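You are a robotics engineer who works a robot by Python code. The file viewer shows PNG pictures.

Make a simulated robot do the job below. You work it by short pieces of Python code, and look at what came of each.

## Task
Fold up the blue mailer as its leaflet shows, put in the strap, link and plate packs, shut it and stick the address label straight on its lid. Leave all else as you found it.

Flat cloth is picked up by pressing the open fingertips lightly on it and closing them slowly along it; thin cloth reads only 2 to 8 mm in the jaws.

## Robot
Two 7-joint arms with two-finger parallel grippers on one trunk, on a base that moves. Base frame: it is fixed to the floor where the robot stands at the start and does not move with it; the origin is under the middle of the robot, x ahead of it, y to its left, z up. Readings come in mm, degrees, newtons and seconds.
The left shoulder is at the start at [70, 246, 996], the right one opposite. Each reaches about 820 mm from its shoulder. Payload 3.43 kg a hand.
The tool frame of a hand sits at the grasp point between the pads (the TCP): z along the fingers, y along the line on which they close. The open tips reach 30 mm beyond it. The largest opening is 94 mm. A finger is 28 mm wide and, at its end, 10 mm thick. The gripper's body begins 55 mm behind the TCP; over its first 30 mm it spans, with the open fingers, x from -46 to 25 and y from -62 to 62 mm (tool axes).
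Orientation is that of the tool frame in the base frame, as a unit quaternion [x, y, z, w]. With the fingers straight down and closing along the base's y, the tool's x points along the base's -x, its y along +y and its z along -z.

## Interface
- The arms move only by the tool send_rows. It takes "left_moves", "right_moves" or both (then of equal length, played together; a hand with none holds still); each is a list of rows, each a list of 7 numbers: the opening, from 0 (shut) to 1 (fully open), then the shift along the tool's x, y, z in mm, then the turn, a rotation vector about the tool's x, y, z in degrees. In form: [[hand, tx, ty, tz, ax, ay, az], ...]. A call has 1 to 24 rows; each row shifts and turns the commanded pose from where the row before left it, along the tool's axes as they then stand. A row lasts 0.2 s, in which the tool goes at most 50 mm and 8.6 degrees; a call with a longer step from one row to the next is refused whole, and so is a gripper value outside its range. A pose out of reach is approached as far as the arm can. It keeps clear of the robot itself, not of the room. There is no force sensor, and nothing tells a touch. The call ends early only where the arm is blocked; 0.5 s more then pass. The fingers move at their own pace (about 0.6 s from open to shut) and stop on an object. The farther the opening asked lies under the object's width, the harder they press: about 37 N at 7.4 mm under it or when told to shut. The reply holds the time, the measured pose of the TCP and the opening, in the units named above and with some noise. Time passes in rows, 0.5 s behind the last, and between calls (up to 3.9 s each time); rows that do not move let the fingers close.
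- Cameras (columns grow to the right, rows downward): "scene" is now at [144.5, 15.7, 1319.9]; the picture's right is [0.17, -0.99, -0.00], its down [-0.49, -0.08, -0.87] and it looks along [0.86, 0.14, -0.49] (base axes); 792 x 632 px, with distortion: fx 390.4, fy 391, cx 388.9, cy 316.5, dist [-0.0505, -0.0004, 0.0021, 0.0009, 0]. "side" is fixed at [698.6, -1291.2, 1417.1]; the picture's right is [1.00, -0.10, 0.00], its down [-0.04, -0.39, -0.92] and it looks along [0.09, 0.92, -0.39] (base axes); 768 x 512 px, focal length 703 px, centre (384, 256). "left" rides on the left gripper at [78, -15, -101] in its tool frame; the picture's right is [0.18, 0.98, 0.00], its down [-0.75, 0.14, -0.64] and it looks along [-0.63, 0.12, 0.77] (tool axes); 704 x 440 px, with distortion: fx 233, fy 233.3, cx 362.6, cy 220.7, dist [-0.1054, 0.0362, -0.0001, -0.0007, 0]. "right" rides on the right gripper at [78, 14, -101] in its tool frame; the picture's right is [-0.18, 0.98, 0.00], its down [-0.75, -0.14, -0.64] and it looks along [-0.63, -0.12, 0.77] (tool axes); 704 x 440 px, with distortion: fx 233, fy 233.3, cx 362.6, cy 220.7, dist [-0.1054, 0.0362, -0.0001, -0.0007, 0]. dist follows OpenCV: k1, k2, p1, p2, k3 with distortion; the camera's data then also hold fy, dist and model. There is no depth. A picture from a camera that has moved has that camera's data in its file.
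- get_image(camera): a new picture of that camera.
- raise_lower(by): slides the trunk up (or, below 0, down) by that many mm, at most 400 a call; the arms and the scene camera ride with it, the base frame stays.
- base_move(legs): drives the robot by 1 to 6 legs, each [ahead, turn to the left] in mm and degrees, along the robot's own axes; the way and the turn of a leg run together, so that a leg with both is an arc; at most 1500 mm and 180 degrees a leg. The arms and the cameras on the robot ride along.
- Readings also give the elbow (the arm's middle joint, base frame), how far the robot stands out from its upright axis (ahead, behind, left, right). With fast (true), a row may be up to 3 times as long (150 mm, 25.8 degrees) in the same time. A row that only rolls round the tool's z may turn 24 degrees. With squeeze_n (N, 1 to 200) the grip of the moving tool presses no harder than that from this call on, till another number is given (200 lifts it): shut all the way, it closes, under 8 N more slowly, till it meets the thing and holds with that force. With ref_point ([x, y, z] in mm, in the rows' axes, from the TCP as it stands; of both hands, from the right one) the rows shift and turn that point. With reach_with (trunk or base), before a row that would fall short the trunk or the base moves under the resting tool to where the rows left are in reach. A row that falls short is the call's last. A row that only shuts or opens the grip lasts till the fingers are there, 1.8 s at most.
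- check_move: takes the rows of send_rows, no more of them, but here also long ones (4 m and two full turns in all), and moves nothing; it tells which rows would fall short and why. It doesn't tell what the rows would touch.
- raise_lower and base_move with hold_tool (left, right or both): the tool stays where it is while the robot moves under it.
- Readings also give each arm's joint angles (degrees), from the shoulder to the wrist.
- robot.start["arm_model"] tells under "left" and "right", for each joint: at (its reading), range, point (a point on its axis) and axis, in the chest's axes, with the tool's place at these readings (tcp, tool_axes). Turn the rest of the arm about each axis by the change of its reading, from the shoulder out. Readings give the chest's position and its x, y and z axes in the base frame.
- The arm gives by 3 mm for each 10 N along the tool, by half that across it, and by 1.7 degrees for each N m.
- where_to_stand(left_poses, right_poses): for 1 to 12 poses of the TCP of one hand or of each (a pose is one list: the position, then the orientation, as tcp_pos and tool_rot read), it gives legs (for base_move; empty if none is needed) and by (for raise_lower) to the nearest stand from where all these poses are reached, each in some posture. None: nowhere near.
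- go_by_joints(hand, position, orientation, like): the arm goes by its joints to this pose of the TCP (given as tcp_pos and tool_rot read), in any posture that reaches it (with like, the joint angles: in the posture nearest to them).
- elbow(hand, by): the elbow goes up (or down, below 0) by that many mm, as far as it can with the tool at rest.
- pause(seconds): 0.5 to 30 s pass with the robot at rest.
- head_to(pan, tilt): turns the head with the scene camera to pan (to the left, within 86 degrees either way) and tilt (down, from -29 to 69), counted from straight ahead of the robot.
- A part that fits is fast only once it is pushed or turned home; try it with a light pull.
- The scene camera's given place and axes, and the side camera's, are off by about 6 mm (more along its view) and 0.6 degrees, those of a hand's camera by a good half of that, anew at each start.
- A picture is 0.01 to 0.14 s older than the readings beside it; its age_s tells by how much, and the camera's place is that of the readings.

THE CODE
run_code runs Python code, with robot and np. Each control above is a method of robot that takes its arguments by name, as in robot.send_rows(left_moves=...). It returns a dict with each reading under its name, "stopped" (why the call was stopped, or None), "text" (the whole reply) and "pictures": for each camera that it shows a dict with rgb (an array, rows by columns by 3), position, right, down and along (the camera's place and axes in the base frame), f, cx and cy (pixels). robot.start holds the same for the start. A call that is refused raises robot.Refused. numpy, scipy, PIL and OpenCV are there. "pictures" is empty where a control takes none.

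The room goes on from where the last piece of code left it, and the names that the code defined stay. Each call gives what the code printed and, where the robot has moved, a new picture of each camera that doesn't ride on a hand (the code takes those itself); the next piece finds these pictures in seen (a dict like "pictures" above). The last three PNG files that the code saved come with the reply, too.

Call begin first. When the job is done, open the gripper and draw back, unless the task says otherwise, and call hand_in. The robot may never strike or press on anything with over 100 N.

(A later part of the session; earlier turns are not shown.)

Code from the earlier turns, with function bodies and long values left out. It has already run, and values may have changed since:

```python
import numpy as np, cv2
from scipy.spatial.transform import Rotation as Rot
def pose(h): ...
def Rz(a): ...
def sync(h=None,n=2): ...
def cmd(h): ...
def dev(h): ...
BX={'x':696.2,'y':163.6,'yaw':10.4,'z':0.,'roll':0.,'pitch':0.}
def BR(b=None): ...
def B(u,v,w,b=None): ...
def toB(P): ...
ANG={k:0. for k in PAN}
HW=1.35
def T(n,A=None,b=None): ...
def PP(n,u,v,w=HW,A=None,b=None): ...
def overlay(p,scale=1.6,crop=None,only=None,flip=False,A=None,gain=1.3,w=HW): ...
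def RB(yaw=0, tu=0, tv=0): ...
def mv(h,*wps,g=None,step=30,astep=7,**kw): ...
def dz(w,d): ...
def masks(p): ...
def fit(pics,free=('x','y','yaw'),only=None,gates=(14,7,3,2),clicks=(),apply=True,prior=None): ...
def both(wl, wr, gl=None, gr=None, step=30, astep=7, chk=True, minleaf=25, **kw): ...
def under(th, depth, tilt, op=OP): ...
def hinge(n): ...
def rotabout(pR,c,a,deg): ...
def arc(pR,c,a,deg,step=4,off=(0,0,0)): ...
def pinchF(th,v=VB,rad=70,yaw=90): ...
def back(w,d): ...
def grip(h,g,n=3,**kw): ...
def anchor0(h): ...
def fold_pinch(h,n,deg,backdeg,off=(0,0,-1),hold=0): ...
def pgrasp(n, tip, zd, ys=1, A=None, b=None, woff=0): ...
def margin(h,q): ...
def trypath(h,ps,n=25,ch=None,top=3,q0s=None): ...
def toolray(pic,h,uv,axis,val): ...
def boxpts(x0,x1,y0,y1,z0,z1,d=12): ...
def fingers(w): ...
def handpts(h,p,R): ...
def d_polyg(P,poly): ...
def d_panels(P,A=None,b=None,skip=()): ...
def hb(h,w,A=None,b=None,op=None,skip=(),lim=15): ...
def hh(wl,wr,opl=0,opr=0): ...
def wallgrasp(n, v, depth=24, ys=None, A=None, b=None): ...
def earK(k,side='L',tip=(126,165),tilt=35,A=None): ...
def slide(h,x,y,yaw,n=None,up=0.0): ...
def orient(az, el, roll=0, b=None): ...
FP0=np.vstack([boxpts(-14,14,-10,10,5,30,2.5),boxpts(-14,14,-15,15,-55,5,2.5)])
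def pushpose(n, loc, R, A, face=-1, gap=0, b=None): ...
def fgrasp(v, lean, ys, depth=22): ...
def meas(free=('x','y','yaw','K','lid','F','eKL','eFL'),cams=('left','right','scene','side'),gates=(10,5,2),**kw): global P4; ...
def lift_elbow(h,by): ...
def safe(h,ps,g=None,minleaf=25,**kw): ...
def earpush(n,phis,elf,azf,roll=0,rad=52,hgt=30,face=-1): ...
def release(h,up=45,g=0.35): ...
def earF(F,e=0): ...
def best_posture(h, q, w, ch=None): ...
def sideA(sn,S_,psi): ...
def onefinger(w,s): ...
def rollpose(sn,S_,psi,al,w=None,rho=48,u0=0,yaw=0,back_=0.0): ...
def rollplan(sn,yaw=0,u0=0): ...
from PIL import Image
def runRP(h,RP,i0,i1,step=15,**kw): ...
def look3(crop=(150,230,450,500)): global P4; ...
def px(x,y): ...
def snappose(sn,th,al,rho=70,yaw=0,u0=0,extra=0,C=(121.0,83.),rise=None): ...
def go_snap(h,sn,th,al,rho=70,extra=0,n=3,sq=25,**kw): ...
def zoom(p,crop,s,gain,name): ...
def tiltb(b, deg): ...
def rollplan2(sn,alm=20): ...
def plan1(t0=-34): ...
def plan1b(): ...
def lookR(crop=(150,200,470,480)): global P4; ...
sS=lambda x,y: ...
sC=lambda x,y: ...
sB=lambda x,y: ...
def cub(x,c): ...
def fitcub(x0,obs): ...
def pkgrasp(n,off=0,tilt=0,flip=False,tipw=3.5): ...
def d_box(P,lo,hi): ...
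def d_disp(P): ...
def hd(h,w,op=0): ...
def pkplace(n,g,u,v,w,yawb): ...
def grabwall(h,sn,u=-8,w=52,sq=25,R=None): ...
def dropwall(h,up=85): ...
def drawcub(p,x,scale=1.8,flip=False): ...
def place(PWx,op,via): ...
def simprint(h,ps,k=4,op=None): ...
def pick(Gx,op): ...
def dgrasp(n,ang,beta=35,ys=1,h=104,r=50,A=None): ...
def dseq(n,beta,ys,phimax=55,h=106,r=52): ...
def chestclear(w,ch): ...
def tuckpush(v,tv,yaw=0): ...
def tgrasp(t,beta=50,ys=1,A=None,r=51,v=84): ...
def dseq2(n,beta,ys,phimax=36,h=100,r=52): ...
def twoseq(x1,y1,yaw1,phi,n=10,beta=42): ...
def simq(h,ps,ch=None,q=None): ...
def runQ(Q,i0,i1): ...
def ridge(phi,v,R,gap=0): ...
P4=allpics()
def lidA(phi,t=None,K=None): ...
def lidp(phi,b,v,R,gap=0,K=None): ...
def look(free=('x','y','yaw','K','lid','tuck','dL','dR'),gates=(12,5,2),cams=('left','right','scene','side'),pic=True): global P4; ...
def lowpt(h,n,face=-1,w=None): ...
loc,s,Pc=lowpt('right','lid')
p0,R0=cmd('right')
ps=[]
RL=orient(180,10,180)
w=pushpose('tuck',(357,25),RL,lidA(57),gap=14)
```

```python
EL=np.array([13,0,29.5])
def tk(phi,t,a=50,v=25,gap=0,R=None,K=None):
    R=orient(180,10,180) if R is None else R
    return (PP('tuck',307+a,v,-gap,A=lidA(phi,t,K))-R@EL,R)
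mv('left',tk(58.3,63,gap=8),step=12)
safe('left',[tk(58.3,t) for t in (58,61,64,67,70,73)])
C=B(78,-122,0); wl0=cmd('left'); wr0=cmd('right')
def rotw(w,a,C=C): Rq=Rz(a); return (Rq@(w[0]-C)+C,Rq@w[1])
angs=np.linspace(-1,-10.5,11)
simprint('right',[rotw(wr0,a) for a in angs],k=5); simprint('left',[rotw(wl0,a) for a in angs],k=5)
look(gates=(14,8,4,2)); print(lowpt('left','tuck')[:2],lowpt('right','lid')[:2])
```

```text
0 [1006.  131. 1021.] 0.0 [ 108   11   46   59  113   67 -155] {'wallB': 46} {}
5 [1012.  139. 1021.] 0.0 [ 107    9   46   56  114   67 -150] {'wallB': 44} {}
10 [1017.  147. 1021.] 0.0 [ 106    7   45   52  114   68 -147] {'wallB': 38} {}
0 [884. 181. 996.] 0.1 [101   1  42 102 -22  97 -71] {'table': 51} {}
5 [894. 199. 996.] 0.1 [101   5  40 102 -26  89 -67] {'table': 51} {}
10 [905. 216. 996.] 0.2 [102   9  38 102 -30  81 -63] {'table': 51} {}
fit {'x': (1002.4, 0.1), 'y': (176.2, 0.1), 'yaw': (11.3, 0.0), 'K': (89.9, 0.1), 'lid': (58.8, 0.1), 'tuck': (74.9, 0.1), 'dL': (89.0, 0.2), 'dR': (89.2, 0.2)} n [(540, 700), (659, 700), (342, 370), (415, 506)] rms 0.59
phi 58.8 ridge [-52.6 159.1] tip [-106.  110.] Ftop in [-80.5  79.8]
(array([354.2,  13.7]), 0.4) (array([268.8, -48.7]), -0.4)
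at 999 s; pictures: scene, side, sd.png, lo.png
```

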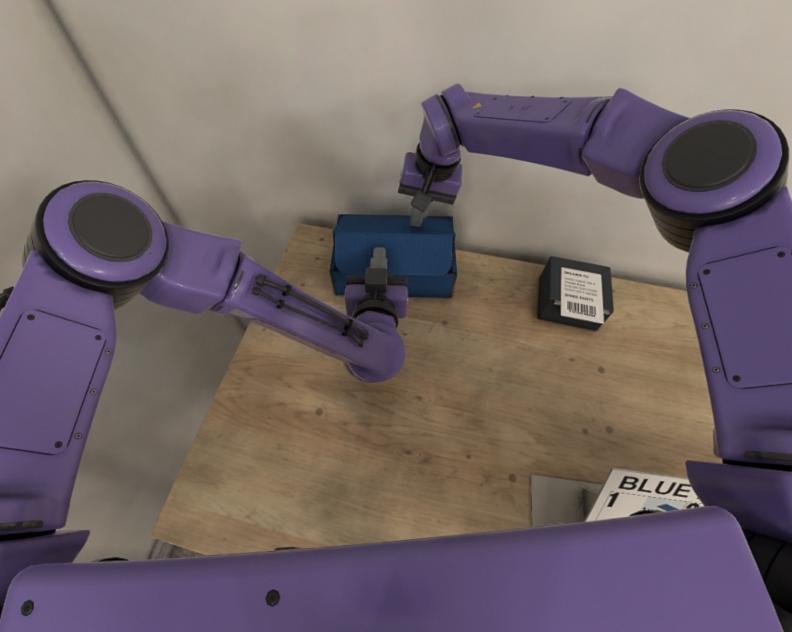

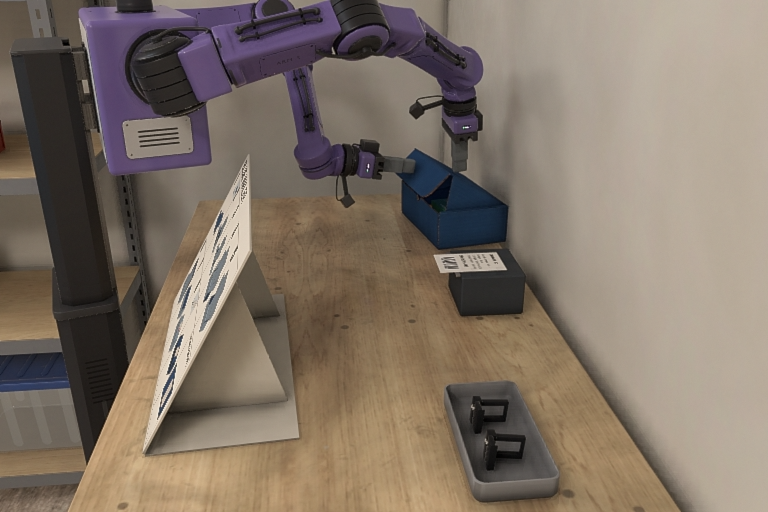

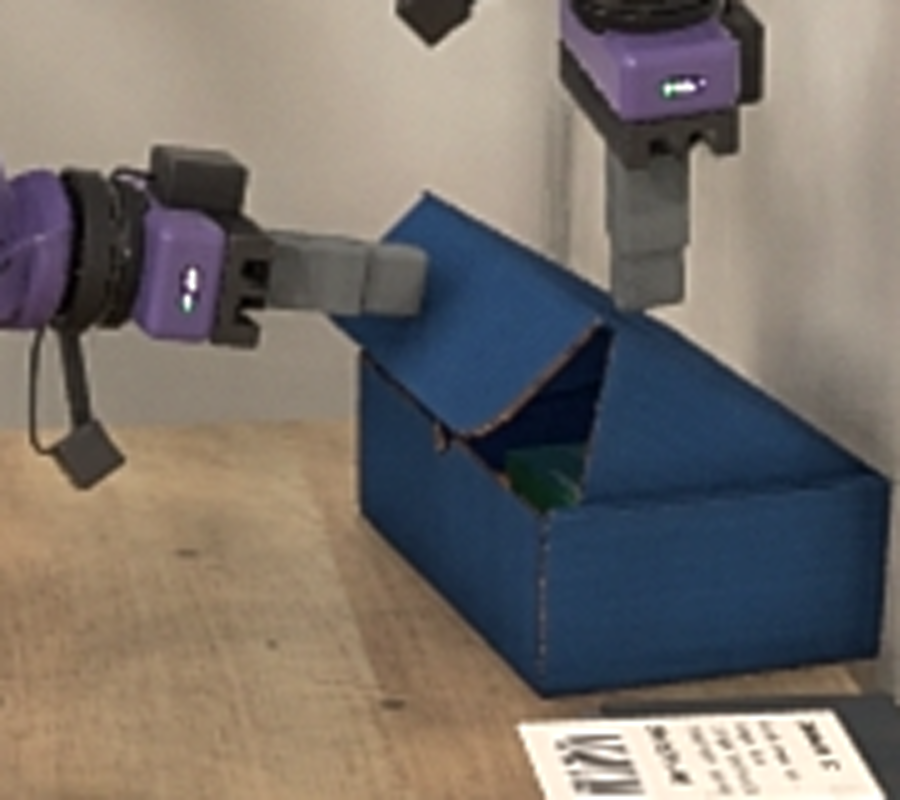

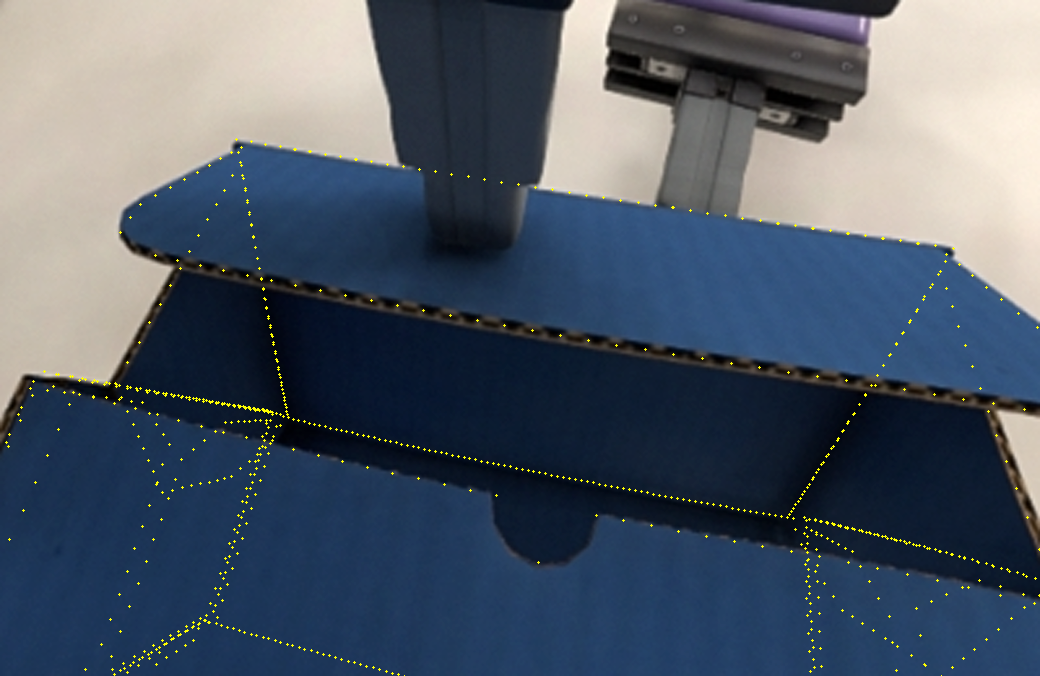

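```python
safe('left',[tk(58.3,t) for t in (76,79,82,85,87)])
ANG['tuck']=88
look(gates=(14,8,4,2)); print(lowpt('left','tuck')[:2],lowpt('right','lid')[:2])
```

```text
fit {'x': (1002.6, 0.1), 'y': (177.6, 0.1), 'yaw': (10.4, 0.0), 'K': (90.1, 0.1), 'lid': (59.6, 0.1), 'tuck': (87.0, 0.1), 'dL': (88.6, 0.2), 'dR': (89.4, 0.2)} n [(535, 700), (700, 700), (348, 362), (412, 517)] rms 0.57
phi 59.7 ridge [-53.9 157.1] tip [-94.9  97.3] Ftop in [-80.5  79.8]
(array([352.6,  11.6]), 0.5) (array([269.1, -50. ]), 2.4)
at 1001 s; pictures: scene, side, sd.png, lo.png
```

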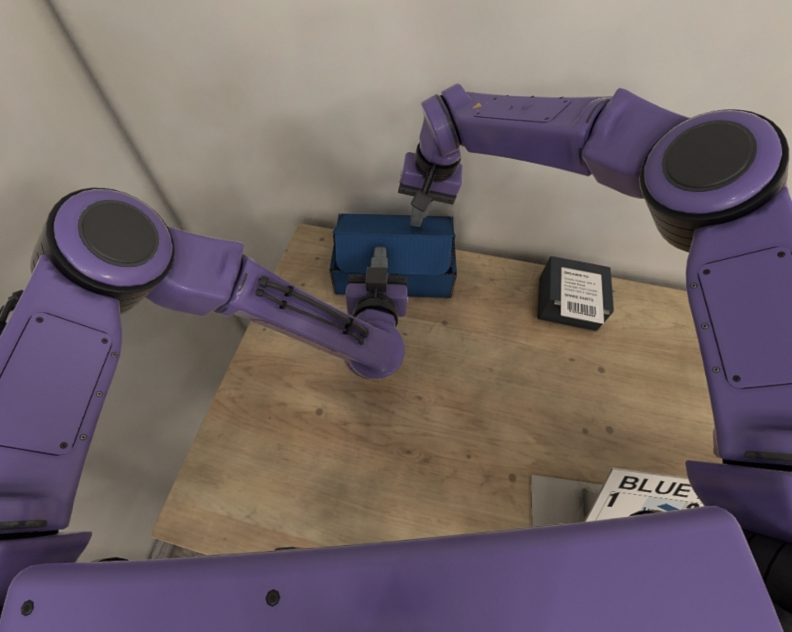

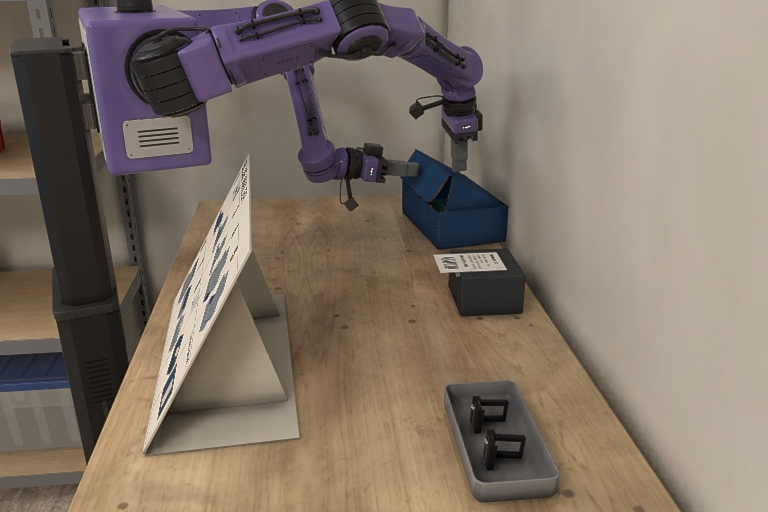

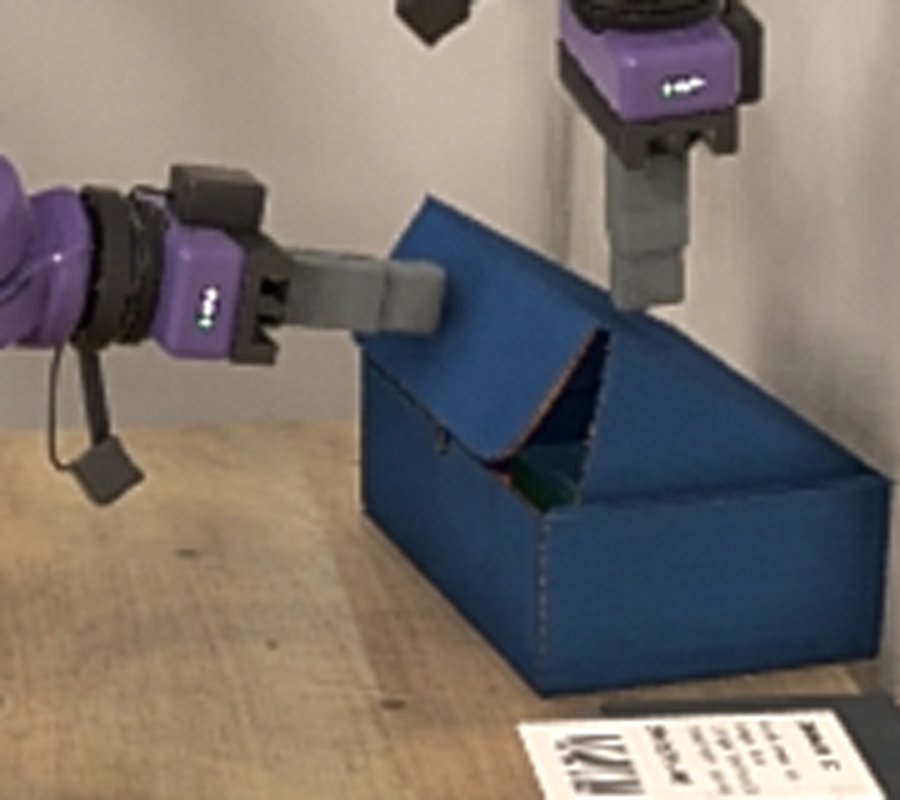

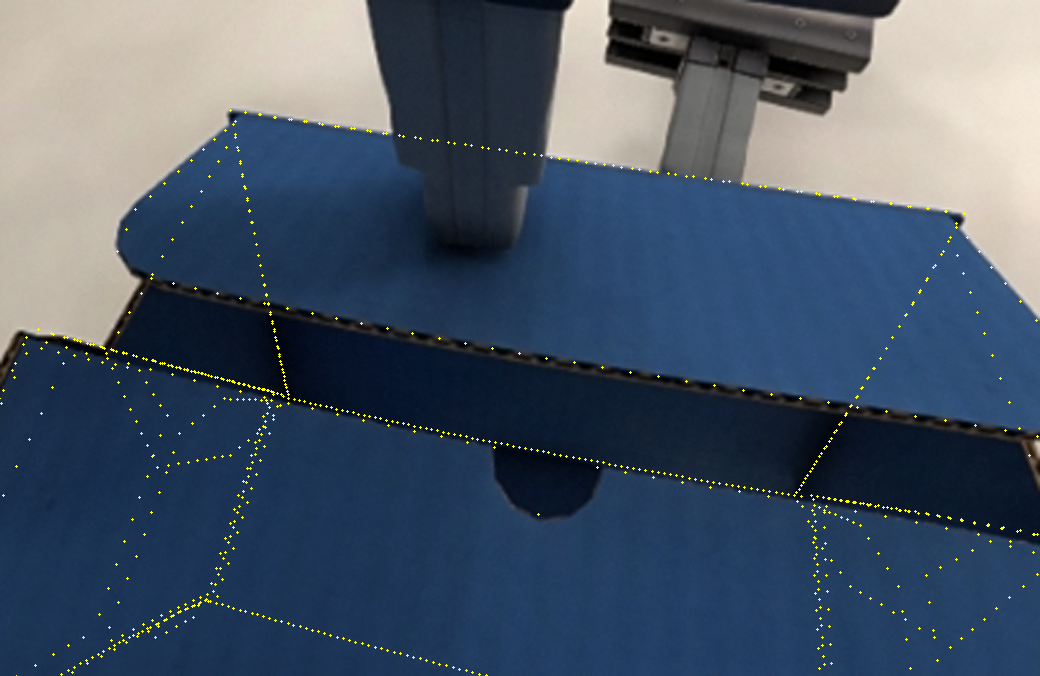

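```python
C=B(78,-122,0); print(C)
Rr=RB(0,10,10)
wl1=tk(57.5,88,a=47,v=23); wr1=lidp(57.5,132,-45,Rr,gap=5)
print(np.round(toB(cmd('left')[0]),1),np.round(toB(wl1[0]),1),np.round(toB(cmd('right')[0]),1),np.round(toB(wr1[0]),1),hh(wl1,wr1))
mv('right',dz(cmd('right'),8),wr1,step=10)
angs=np.linspace(-1,-9.5,7)
both([rotw(wl1,a,C) for a in angs],[rotw(wr1,a,C) for a in angs])
c=Rz(-9.0)@(B(0,0,0)-C)+C; BX.update(x=c[0],y=c[1],yaw=BX['yaw']-9.0)
look(gates=(16,8,4,2)); print(lowpt('left','tuck')[:2],lowpt('right','lid')[:2],B(78,-122,0),B(78,122,0))
```

```text
[1101.4   71.7  850. ]
[-109.1   21.9  137.8] [-105.5   23.   141.9] [ -6.  -47.7 171.3] [-30.9 -50.1 195.4] 61
fit {'x': (1022.6, 0.1), 'y': (185.1, 0.1), 'yaw': (0.1, 0.0), 'K': (91.3, 0.1), 'lid': (58.1, 0.1), 'tuck': (86.9, 0.1), 'dL': (58.1, 0.4), 'dR': (89.4, 0.2)} n [(540, 700), (686, 700), (354, 394), (379, 471)] rms 0.6
phi 59.4 ridge [-55.2 157.8] tip [-96.6  98.3] Ftop in [-80.5  79.8]
(array([348.5,  17.8]), -1.3) (array([299.6, -47.6]), 11.7) [1100.9   63.3  850. ] [1100.3  307.3  850. ]
at 1004 s; pictures: scene, side, sd.png, lo.png
```

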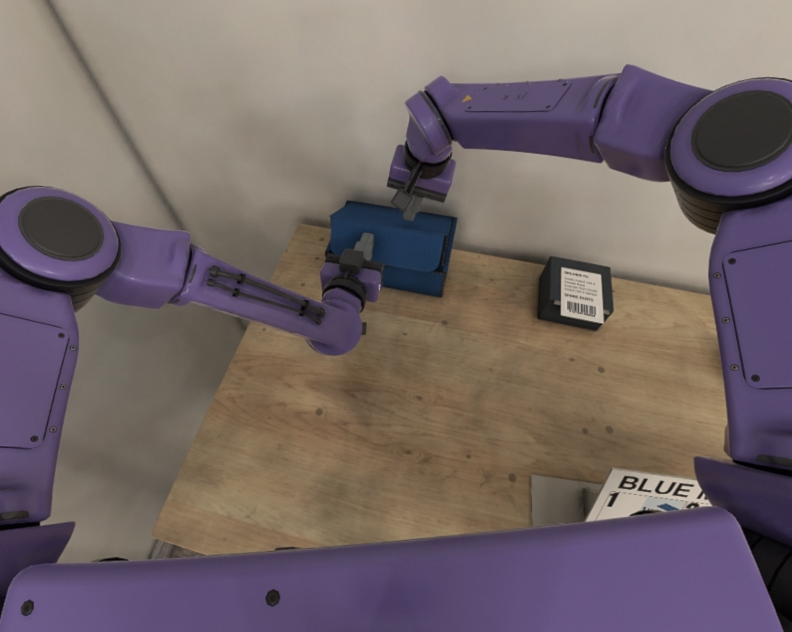

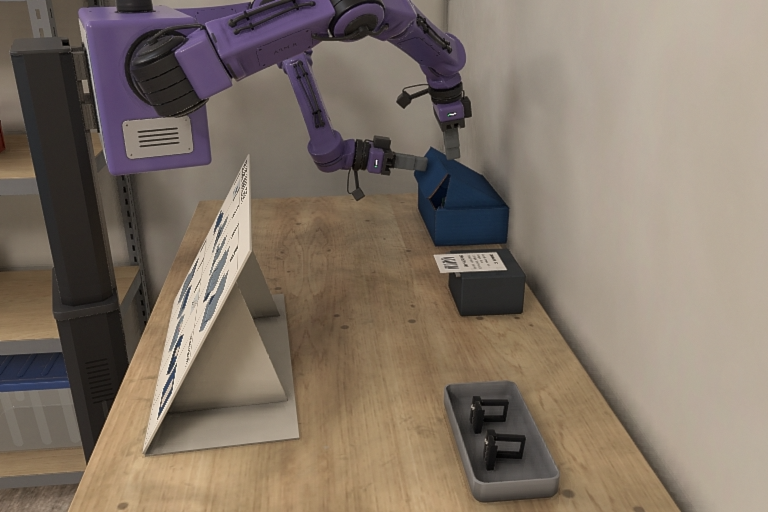

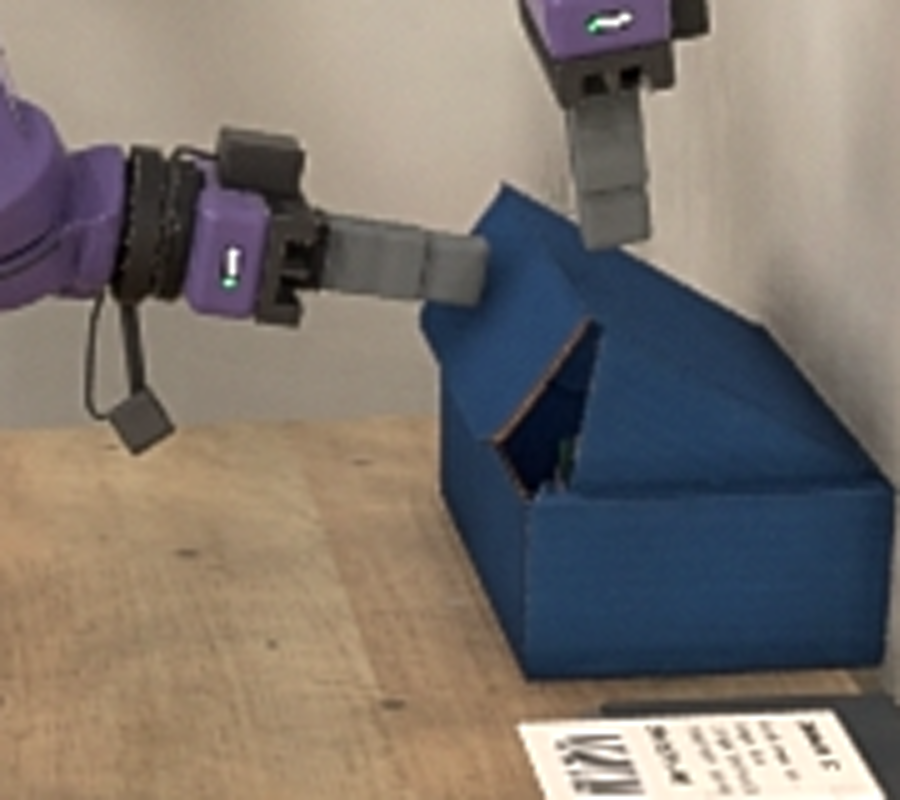

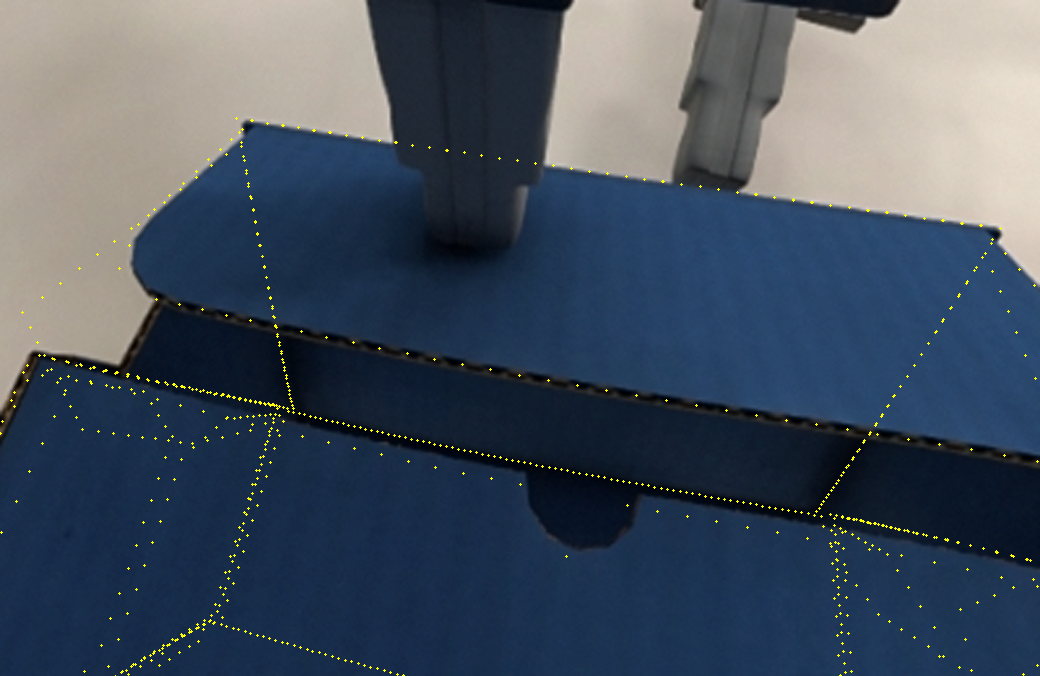

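```python
ANG['dL']=89
fit([P4[c] for c in P4],free=('x','y','yaw','K','lid','tuck','F'),gates=(8,4,2))
print('phi',ANG['K']+ANG['lid']-90,lowpt('left','tuck')[:2])
def edge_now():
    p,R=cmd('left'); Rp,t=T('tuck'); return (p+R@EL-t)@Rp
print(edge_now())
def stepto(phi,t,e=None,n=5,da=0):
    # move the left finger's edge by the change the model predicts for its present contact point
    p,R=cmd('left'); E0=p+R@EL; L=edge_now(); ph0=ANG['K']+ANG['lid']-90; t0=ANG['tuck']; ps=[]
    e0=np.degrees(np.arcsin(-R[2,2])); e=e0 if e is None else e
    for s in np.linspace(0,1,n+1)[1:]:
        P=PP('tuck',L[0]+da*s,L[1],L[2],A=lidA(ph0+(phi-ph0)*s,t0+(t-t0)*s)); Q=Rot.from_rotvec(R[:,1]*np.radians(-(e0-e)*s)*np.sign(R[:,1]@BR()[:,1])).as_matrix()@R
        ps.append((P-Q@EL,Q))
    return ps
ps=stepto(59,97,e=8); print([ (np.round(toB(w[0]),1),round(np.degrees(np.arcsin(-w[1][2,2])),1)) for w in ps])
safe('left',ps); ANG['tuck']=97
FR=('x','y','yaw','K','lid','tuck','F')
look(free=FR,gates=(14,8,4,2)); print(lowpt('left','tuck')[:2],lowpt('right','lid')[:2])
```

```text
fit {'x': (1023.1, 0.2), 'y': (184.6, 0.1), 'yaw': (-0.1, 0.0), 'K': (91.4, 0.1), 'lid': (58.0, 0.1), 'tuck': (86.8, 0.1), 'F': (85.5, 0.2)} n [(491, 700), (699, 700), (354, 394), (365, 471)] rms 0.56
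phi 59.439452483543846 (array([348.4,  18. ]), -1.0)
[348.9  29.5  -0.9]
[(array([-106.4,   29. ,  141.1]), np.float64(9.6)), (array([-105.2,   29. ,  140.3]), np.float64(9.2)), (array([-104. ,   29. ,  139.6]), np.float64(8.8)), (array([-102.7,   29. ,  138.9]), np.float64(8.4)), (array([-101.5,   29. ,  138.2]), np.float64(8.0))]
fit {'x': (1021.3, 0.1), 'y': (184.0, 0.1), 'yaw': (0.2, 0.0), 'K': (89.7, 0.1), 'lid': (59.9, 0.1), 'tuck': (96.6, 0.2), 'F': (88.0, 0.1)} n [(484, 700), (700, 700), (351, 382), (370, 454)] rms 0.52
phi 59.6 ridge [-53.4 157.2] tip [-83.8  91.4] Ftop in [-77.8  79.9]
(array([345.7,  19. ]), -1.0) (array([300.5, -46.4]), 12.1)
at 1006 s; pictures: scene, side, sd.png, lo.png
```

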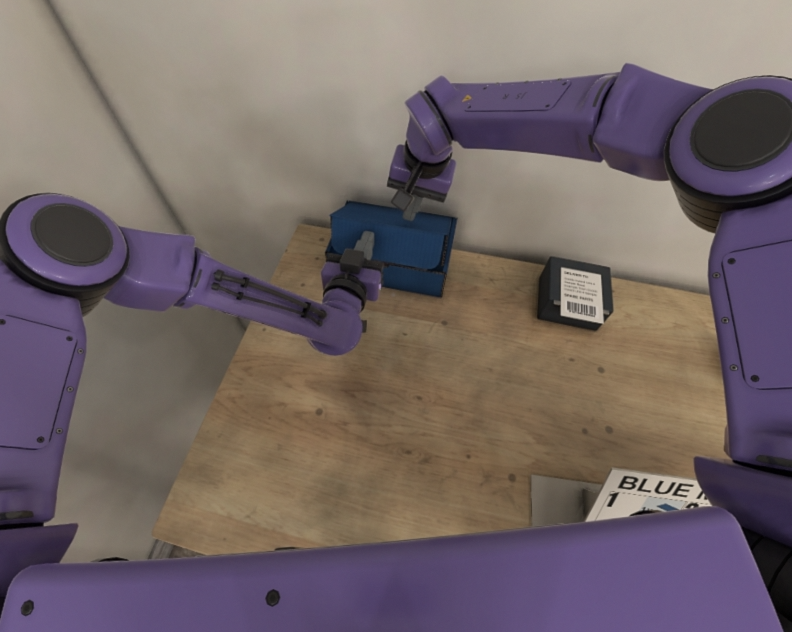

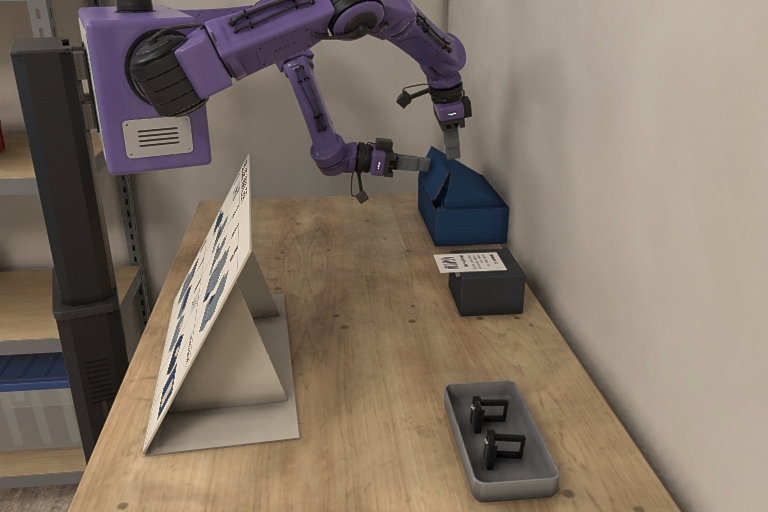

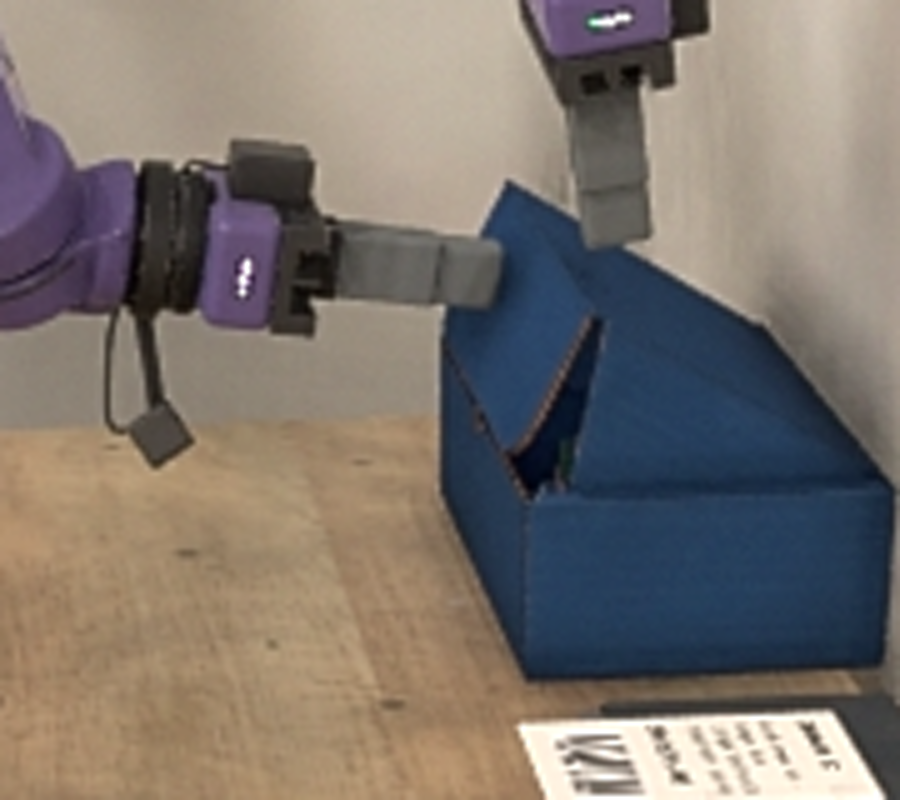

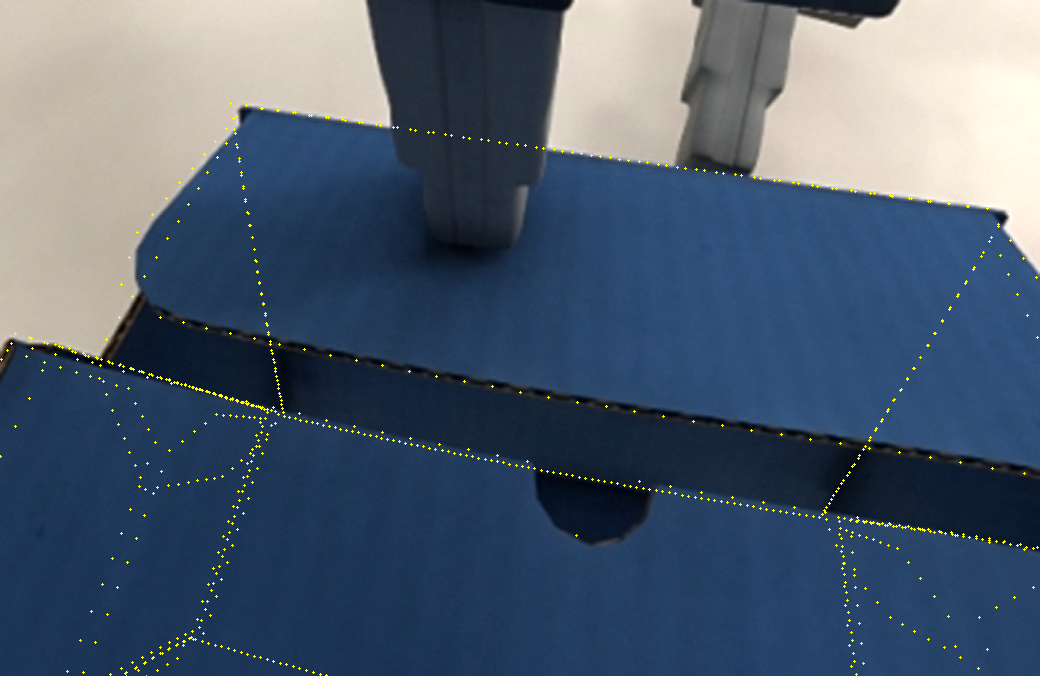

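```python
ps=stepto(59.8,106,e=6); safe('left',ps); ANG['tuck']=106
look(free=FR,gates=(14,8,4,2)); print(lowpt('left','tuck')[:2],lowpt('right','lid')[:2])
zoom(P4['side'],(405,140,465,225),11,1.8,'sd')
Image.fromarray(overlay(P4['right'],flip=True)).save('ro.png')
```

```text
fit {'x': (1021.5, 0.1), 'y': (184.0, 0.1), 'yaw': (0.2, 0.0), 'K': (89.5, 0.1), 'lid': (60.4, 0.1), 'tuck': (106.6, 0.2), 'F': (87.8, 0.1)} n [(507, 700), (698, 700), (369, 393), (382, 465)] rms 0.56
phi 59.9 ridge [-53.3 156.7] tip [-71.6  86.5] Ftop in [-78.1  79.8]
(array([347.5,  19.7]), 0.7) (array([301.1, -46.5]), 12.3)
at 1008 s; pictures: scene, side, lo.png, sd.png, ro.png
```

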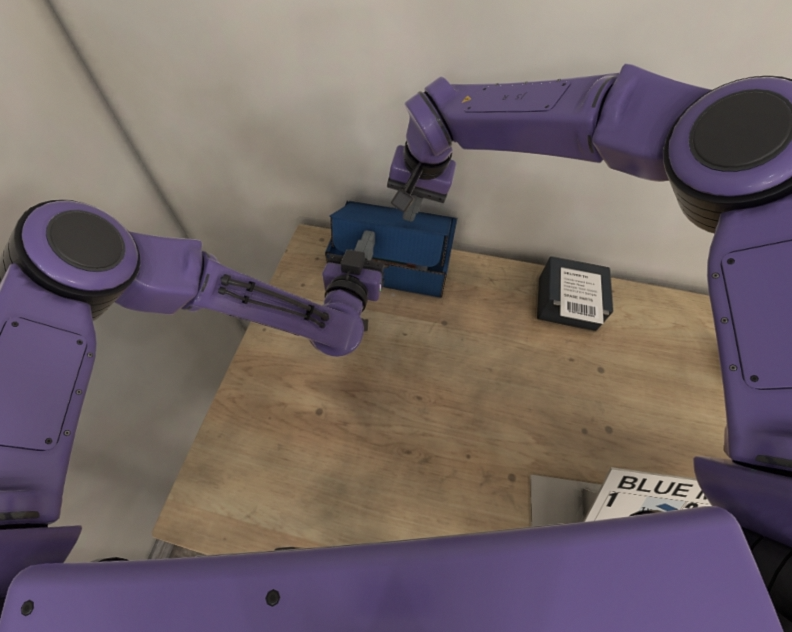

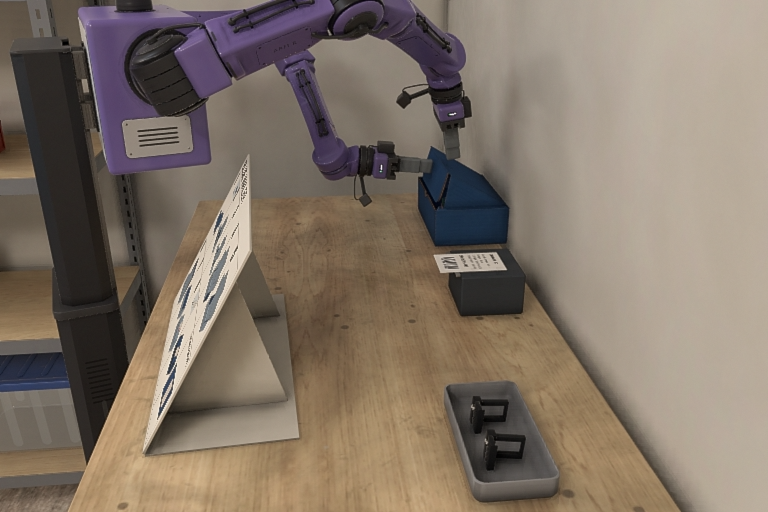

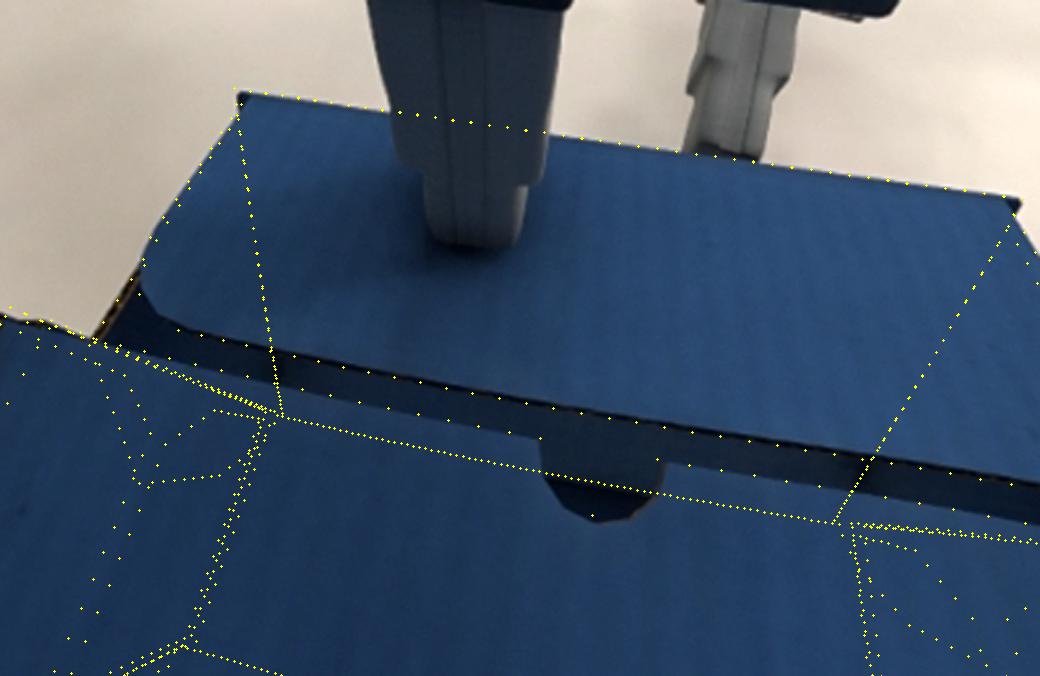

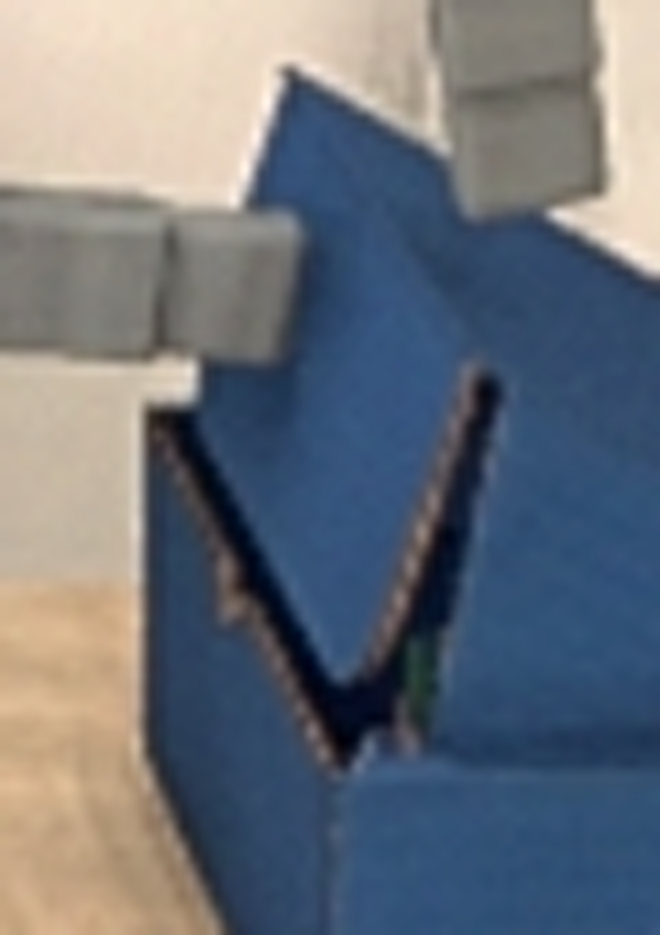

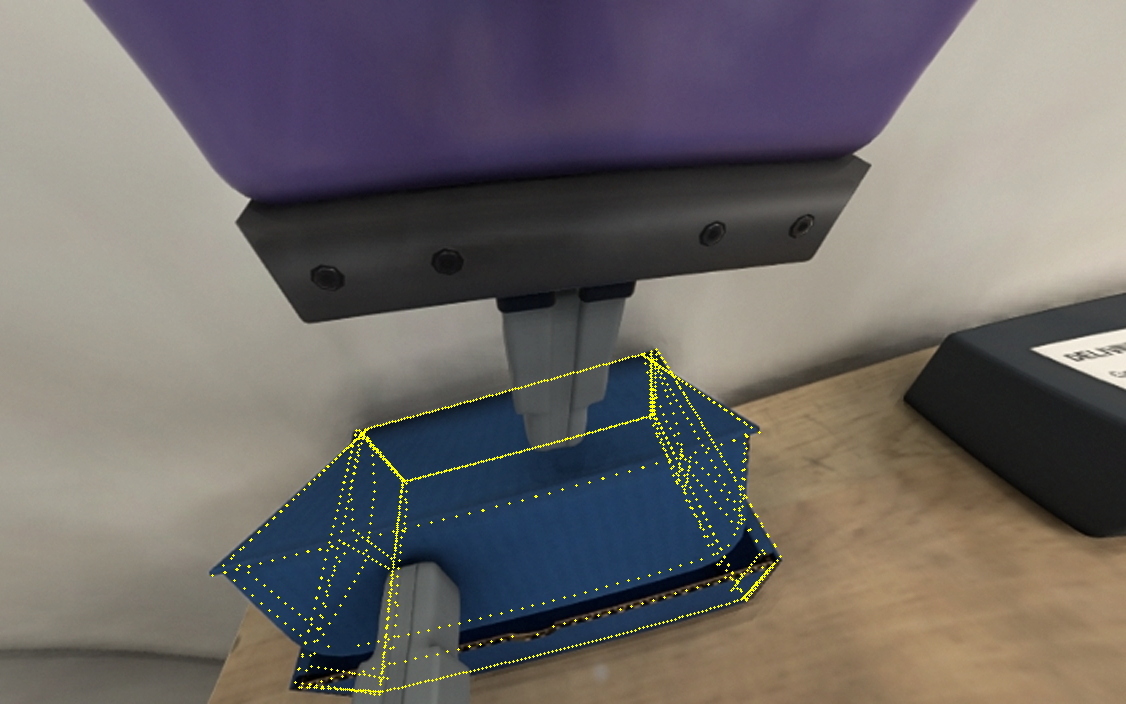

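```python
Rr=cmd('right')[1]
ph0=ANG['K']+ANG['lid']-90
mv('right',lidp(ph0,128,-45,Rr,gap=2),step=6)
n=6
pl=stepto(68,105.5,e=6,n=n); pr=[lidp(ph,128,-45,Rr,gap=0.5) for ph in np.linspace(ph0,68,n+1)[1:]]
print(np.round(toB(pl[-1][0])),hh(pl[-1],pr[-1]),hb('left',pl[-1],lidA(68),op=0,skip=('tuck',)))
both(pl,pr); ANG.update(lidA(68,105.5))
look(free=FR,gates=(14,8,4,2)); print(lowpt('left','tuck')[:2],lowpt('right','lid')[:2],dev('left'),dev('right'))
zoom(P4['side'],(405,140,465,225),11,1.8,'sd')
Image.fromarray(overlay(P4['right'],flip=True)).save('ro.png')
```

```text
[-99.  30. 114.] 59 {}
fit {'x': (1021.8, 0.1), 'y': (184.5, 0.0), 'yaw': (0.4, 0.0), 'K': (88.9, 0.1), 'lid': (68.7, 0.1), 'tuck': (106.1, 0.2), 'F': (88.8, 0.1)} n [(507, 700), (693, 700), (327, 382), (356, 463)] rms 0.55
phi 67.5 ridge [-61.5 138.5] tip [-70.9  66.6] Ftop in [-76.7  79.9]
(array([349.4,  19.7]), 1.0) (array([298.4, -54.8]), 0.2) (array([ 2.1, -0.4,  0.1]), array([ 0.1,  0.2, -0. ])) (array([-1.5,  0.1,  2. ]), array([-0.1,  0. , -0. ]))
at 1010 s; pictures: scene, side, lo.png, sd.png, ro.png
```

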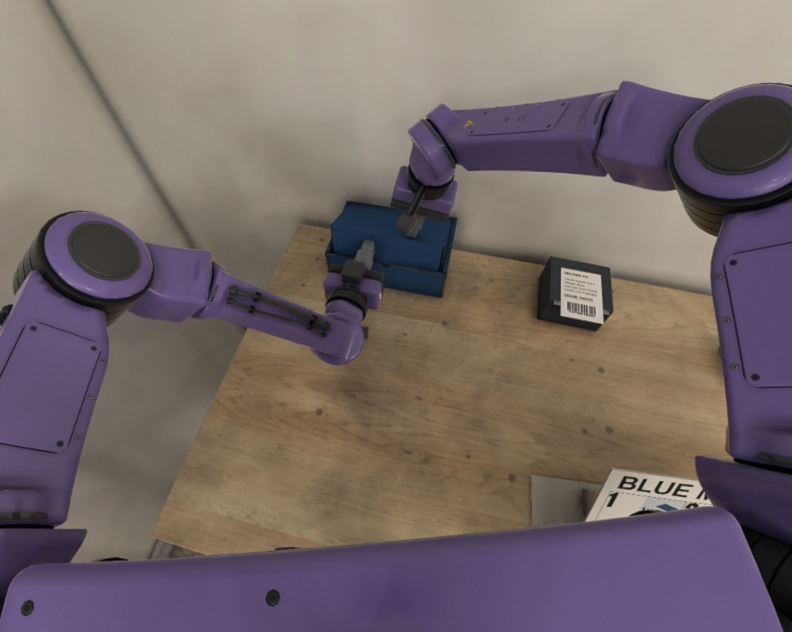

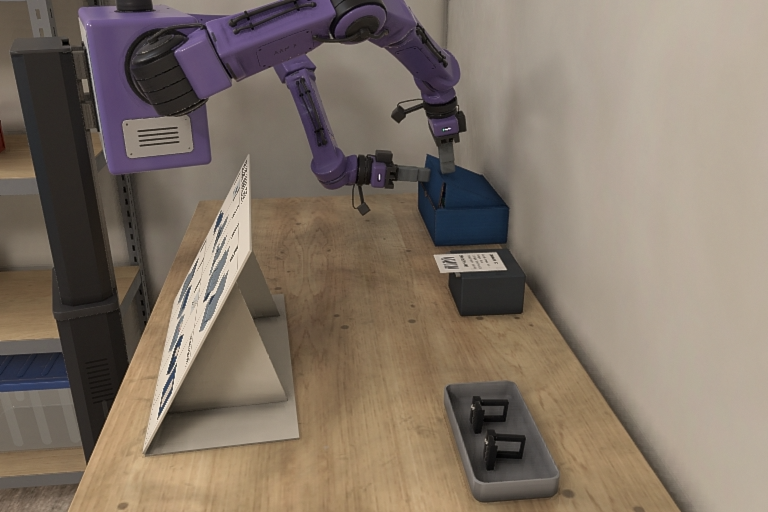

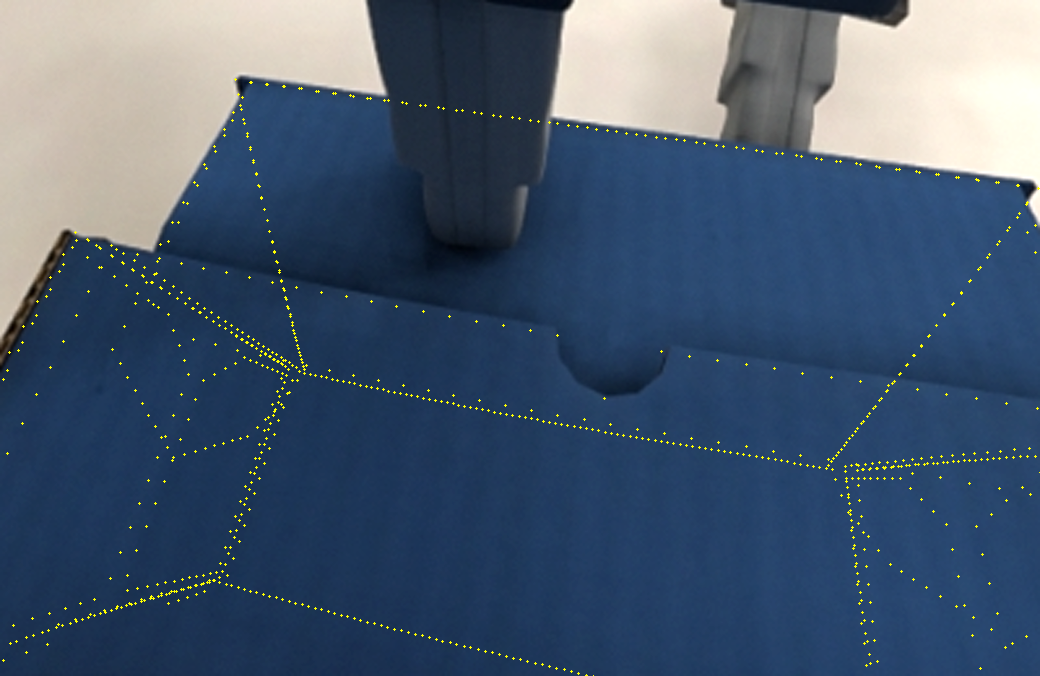

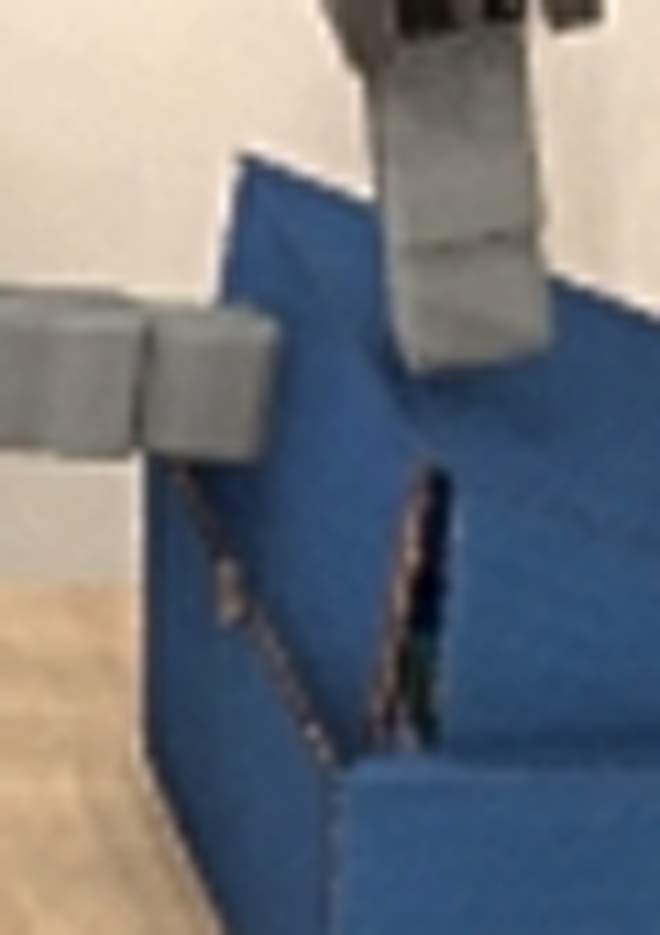

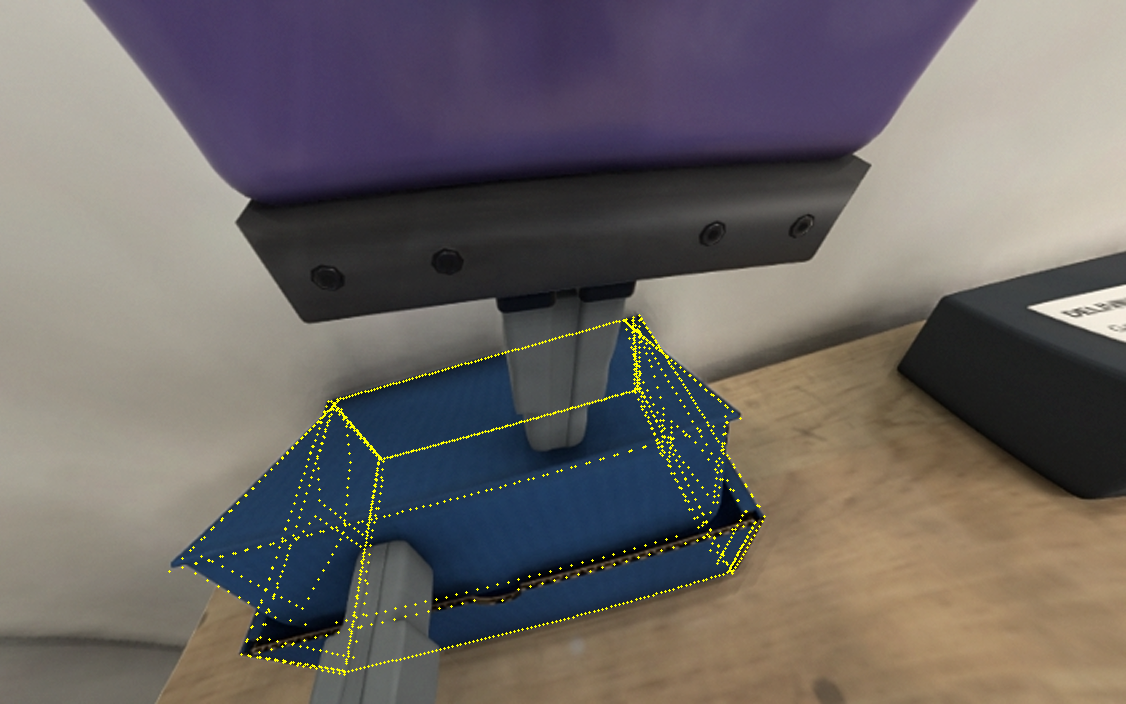

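```python
mv('left',back(cmd('left'),12),step=2.5)
mv('left',(cmd('left')[0]+np.array([-35,0,15]),cmd('left')[1]),step=12)
ANG['tuck']=101
look(free=FR,gates=(14,8,4,2)); print(lowpt('right','lid')[:2],dev('right'))
zoom(P4['side'],(405,140,465,225),11,1.8,'sd')
Image.fromarray(overlay(P4['right'],flip=True)).save('ro.png')
```

```text
fit {'x': (1022.1, 0.1), 'y': (184.5, 0.1), 'yaw': (-0.2, 0.0), 'K': (89.8, 0.1), 'lid': (67.5, 0.1), 'tuck': (103.4, 0.3), 'F': (88.9, 0.2)} n [(464, 700), (699, 700), (362, 423), (342, 447)] rms 0.6
phi 67.2 ridge [-62.4 139.3] tip [-75.5  68. ] Ftop in [-76.6  79.9]
(array([295.9, -55.6]), 0.0) (array([-0.4, -0.1,  1.6]), array([-0.1,  0. , -0. ]))
at 1013 s; pictures: scene, side, lo.png, sd.png, ro.png
```

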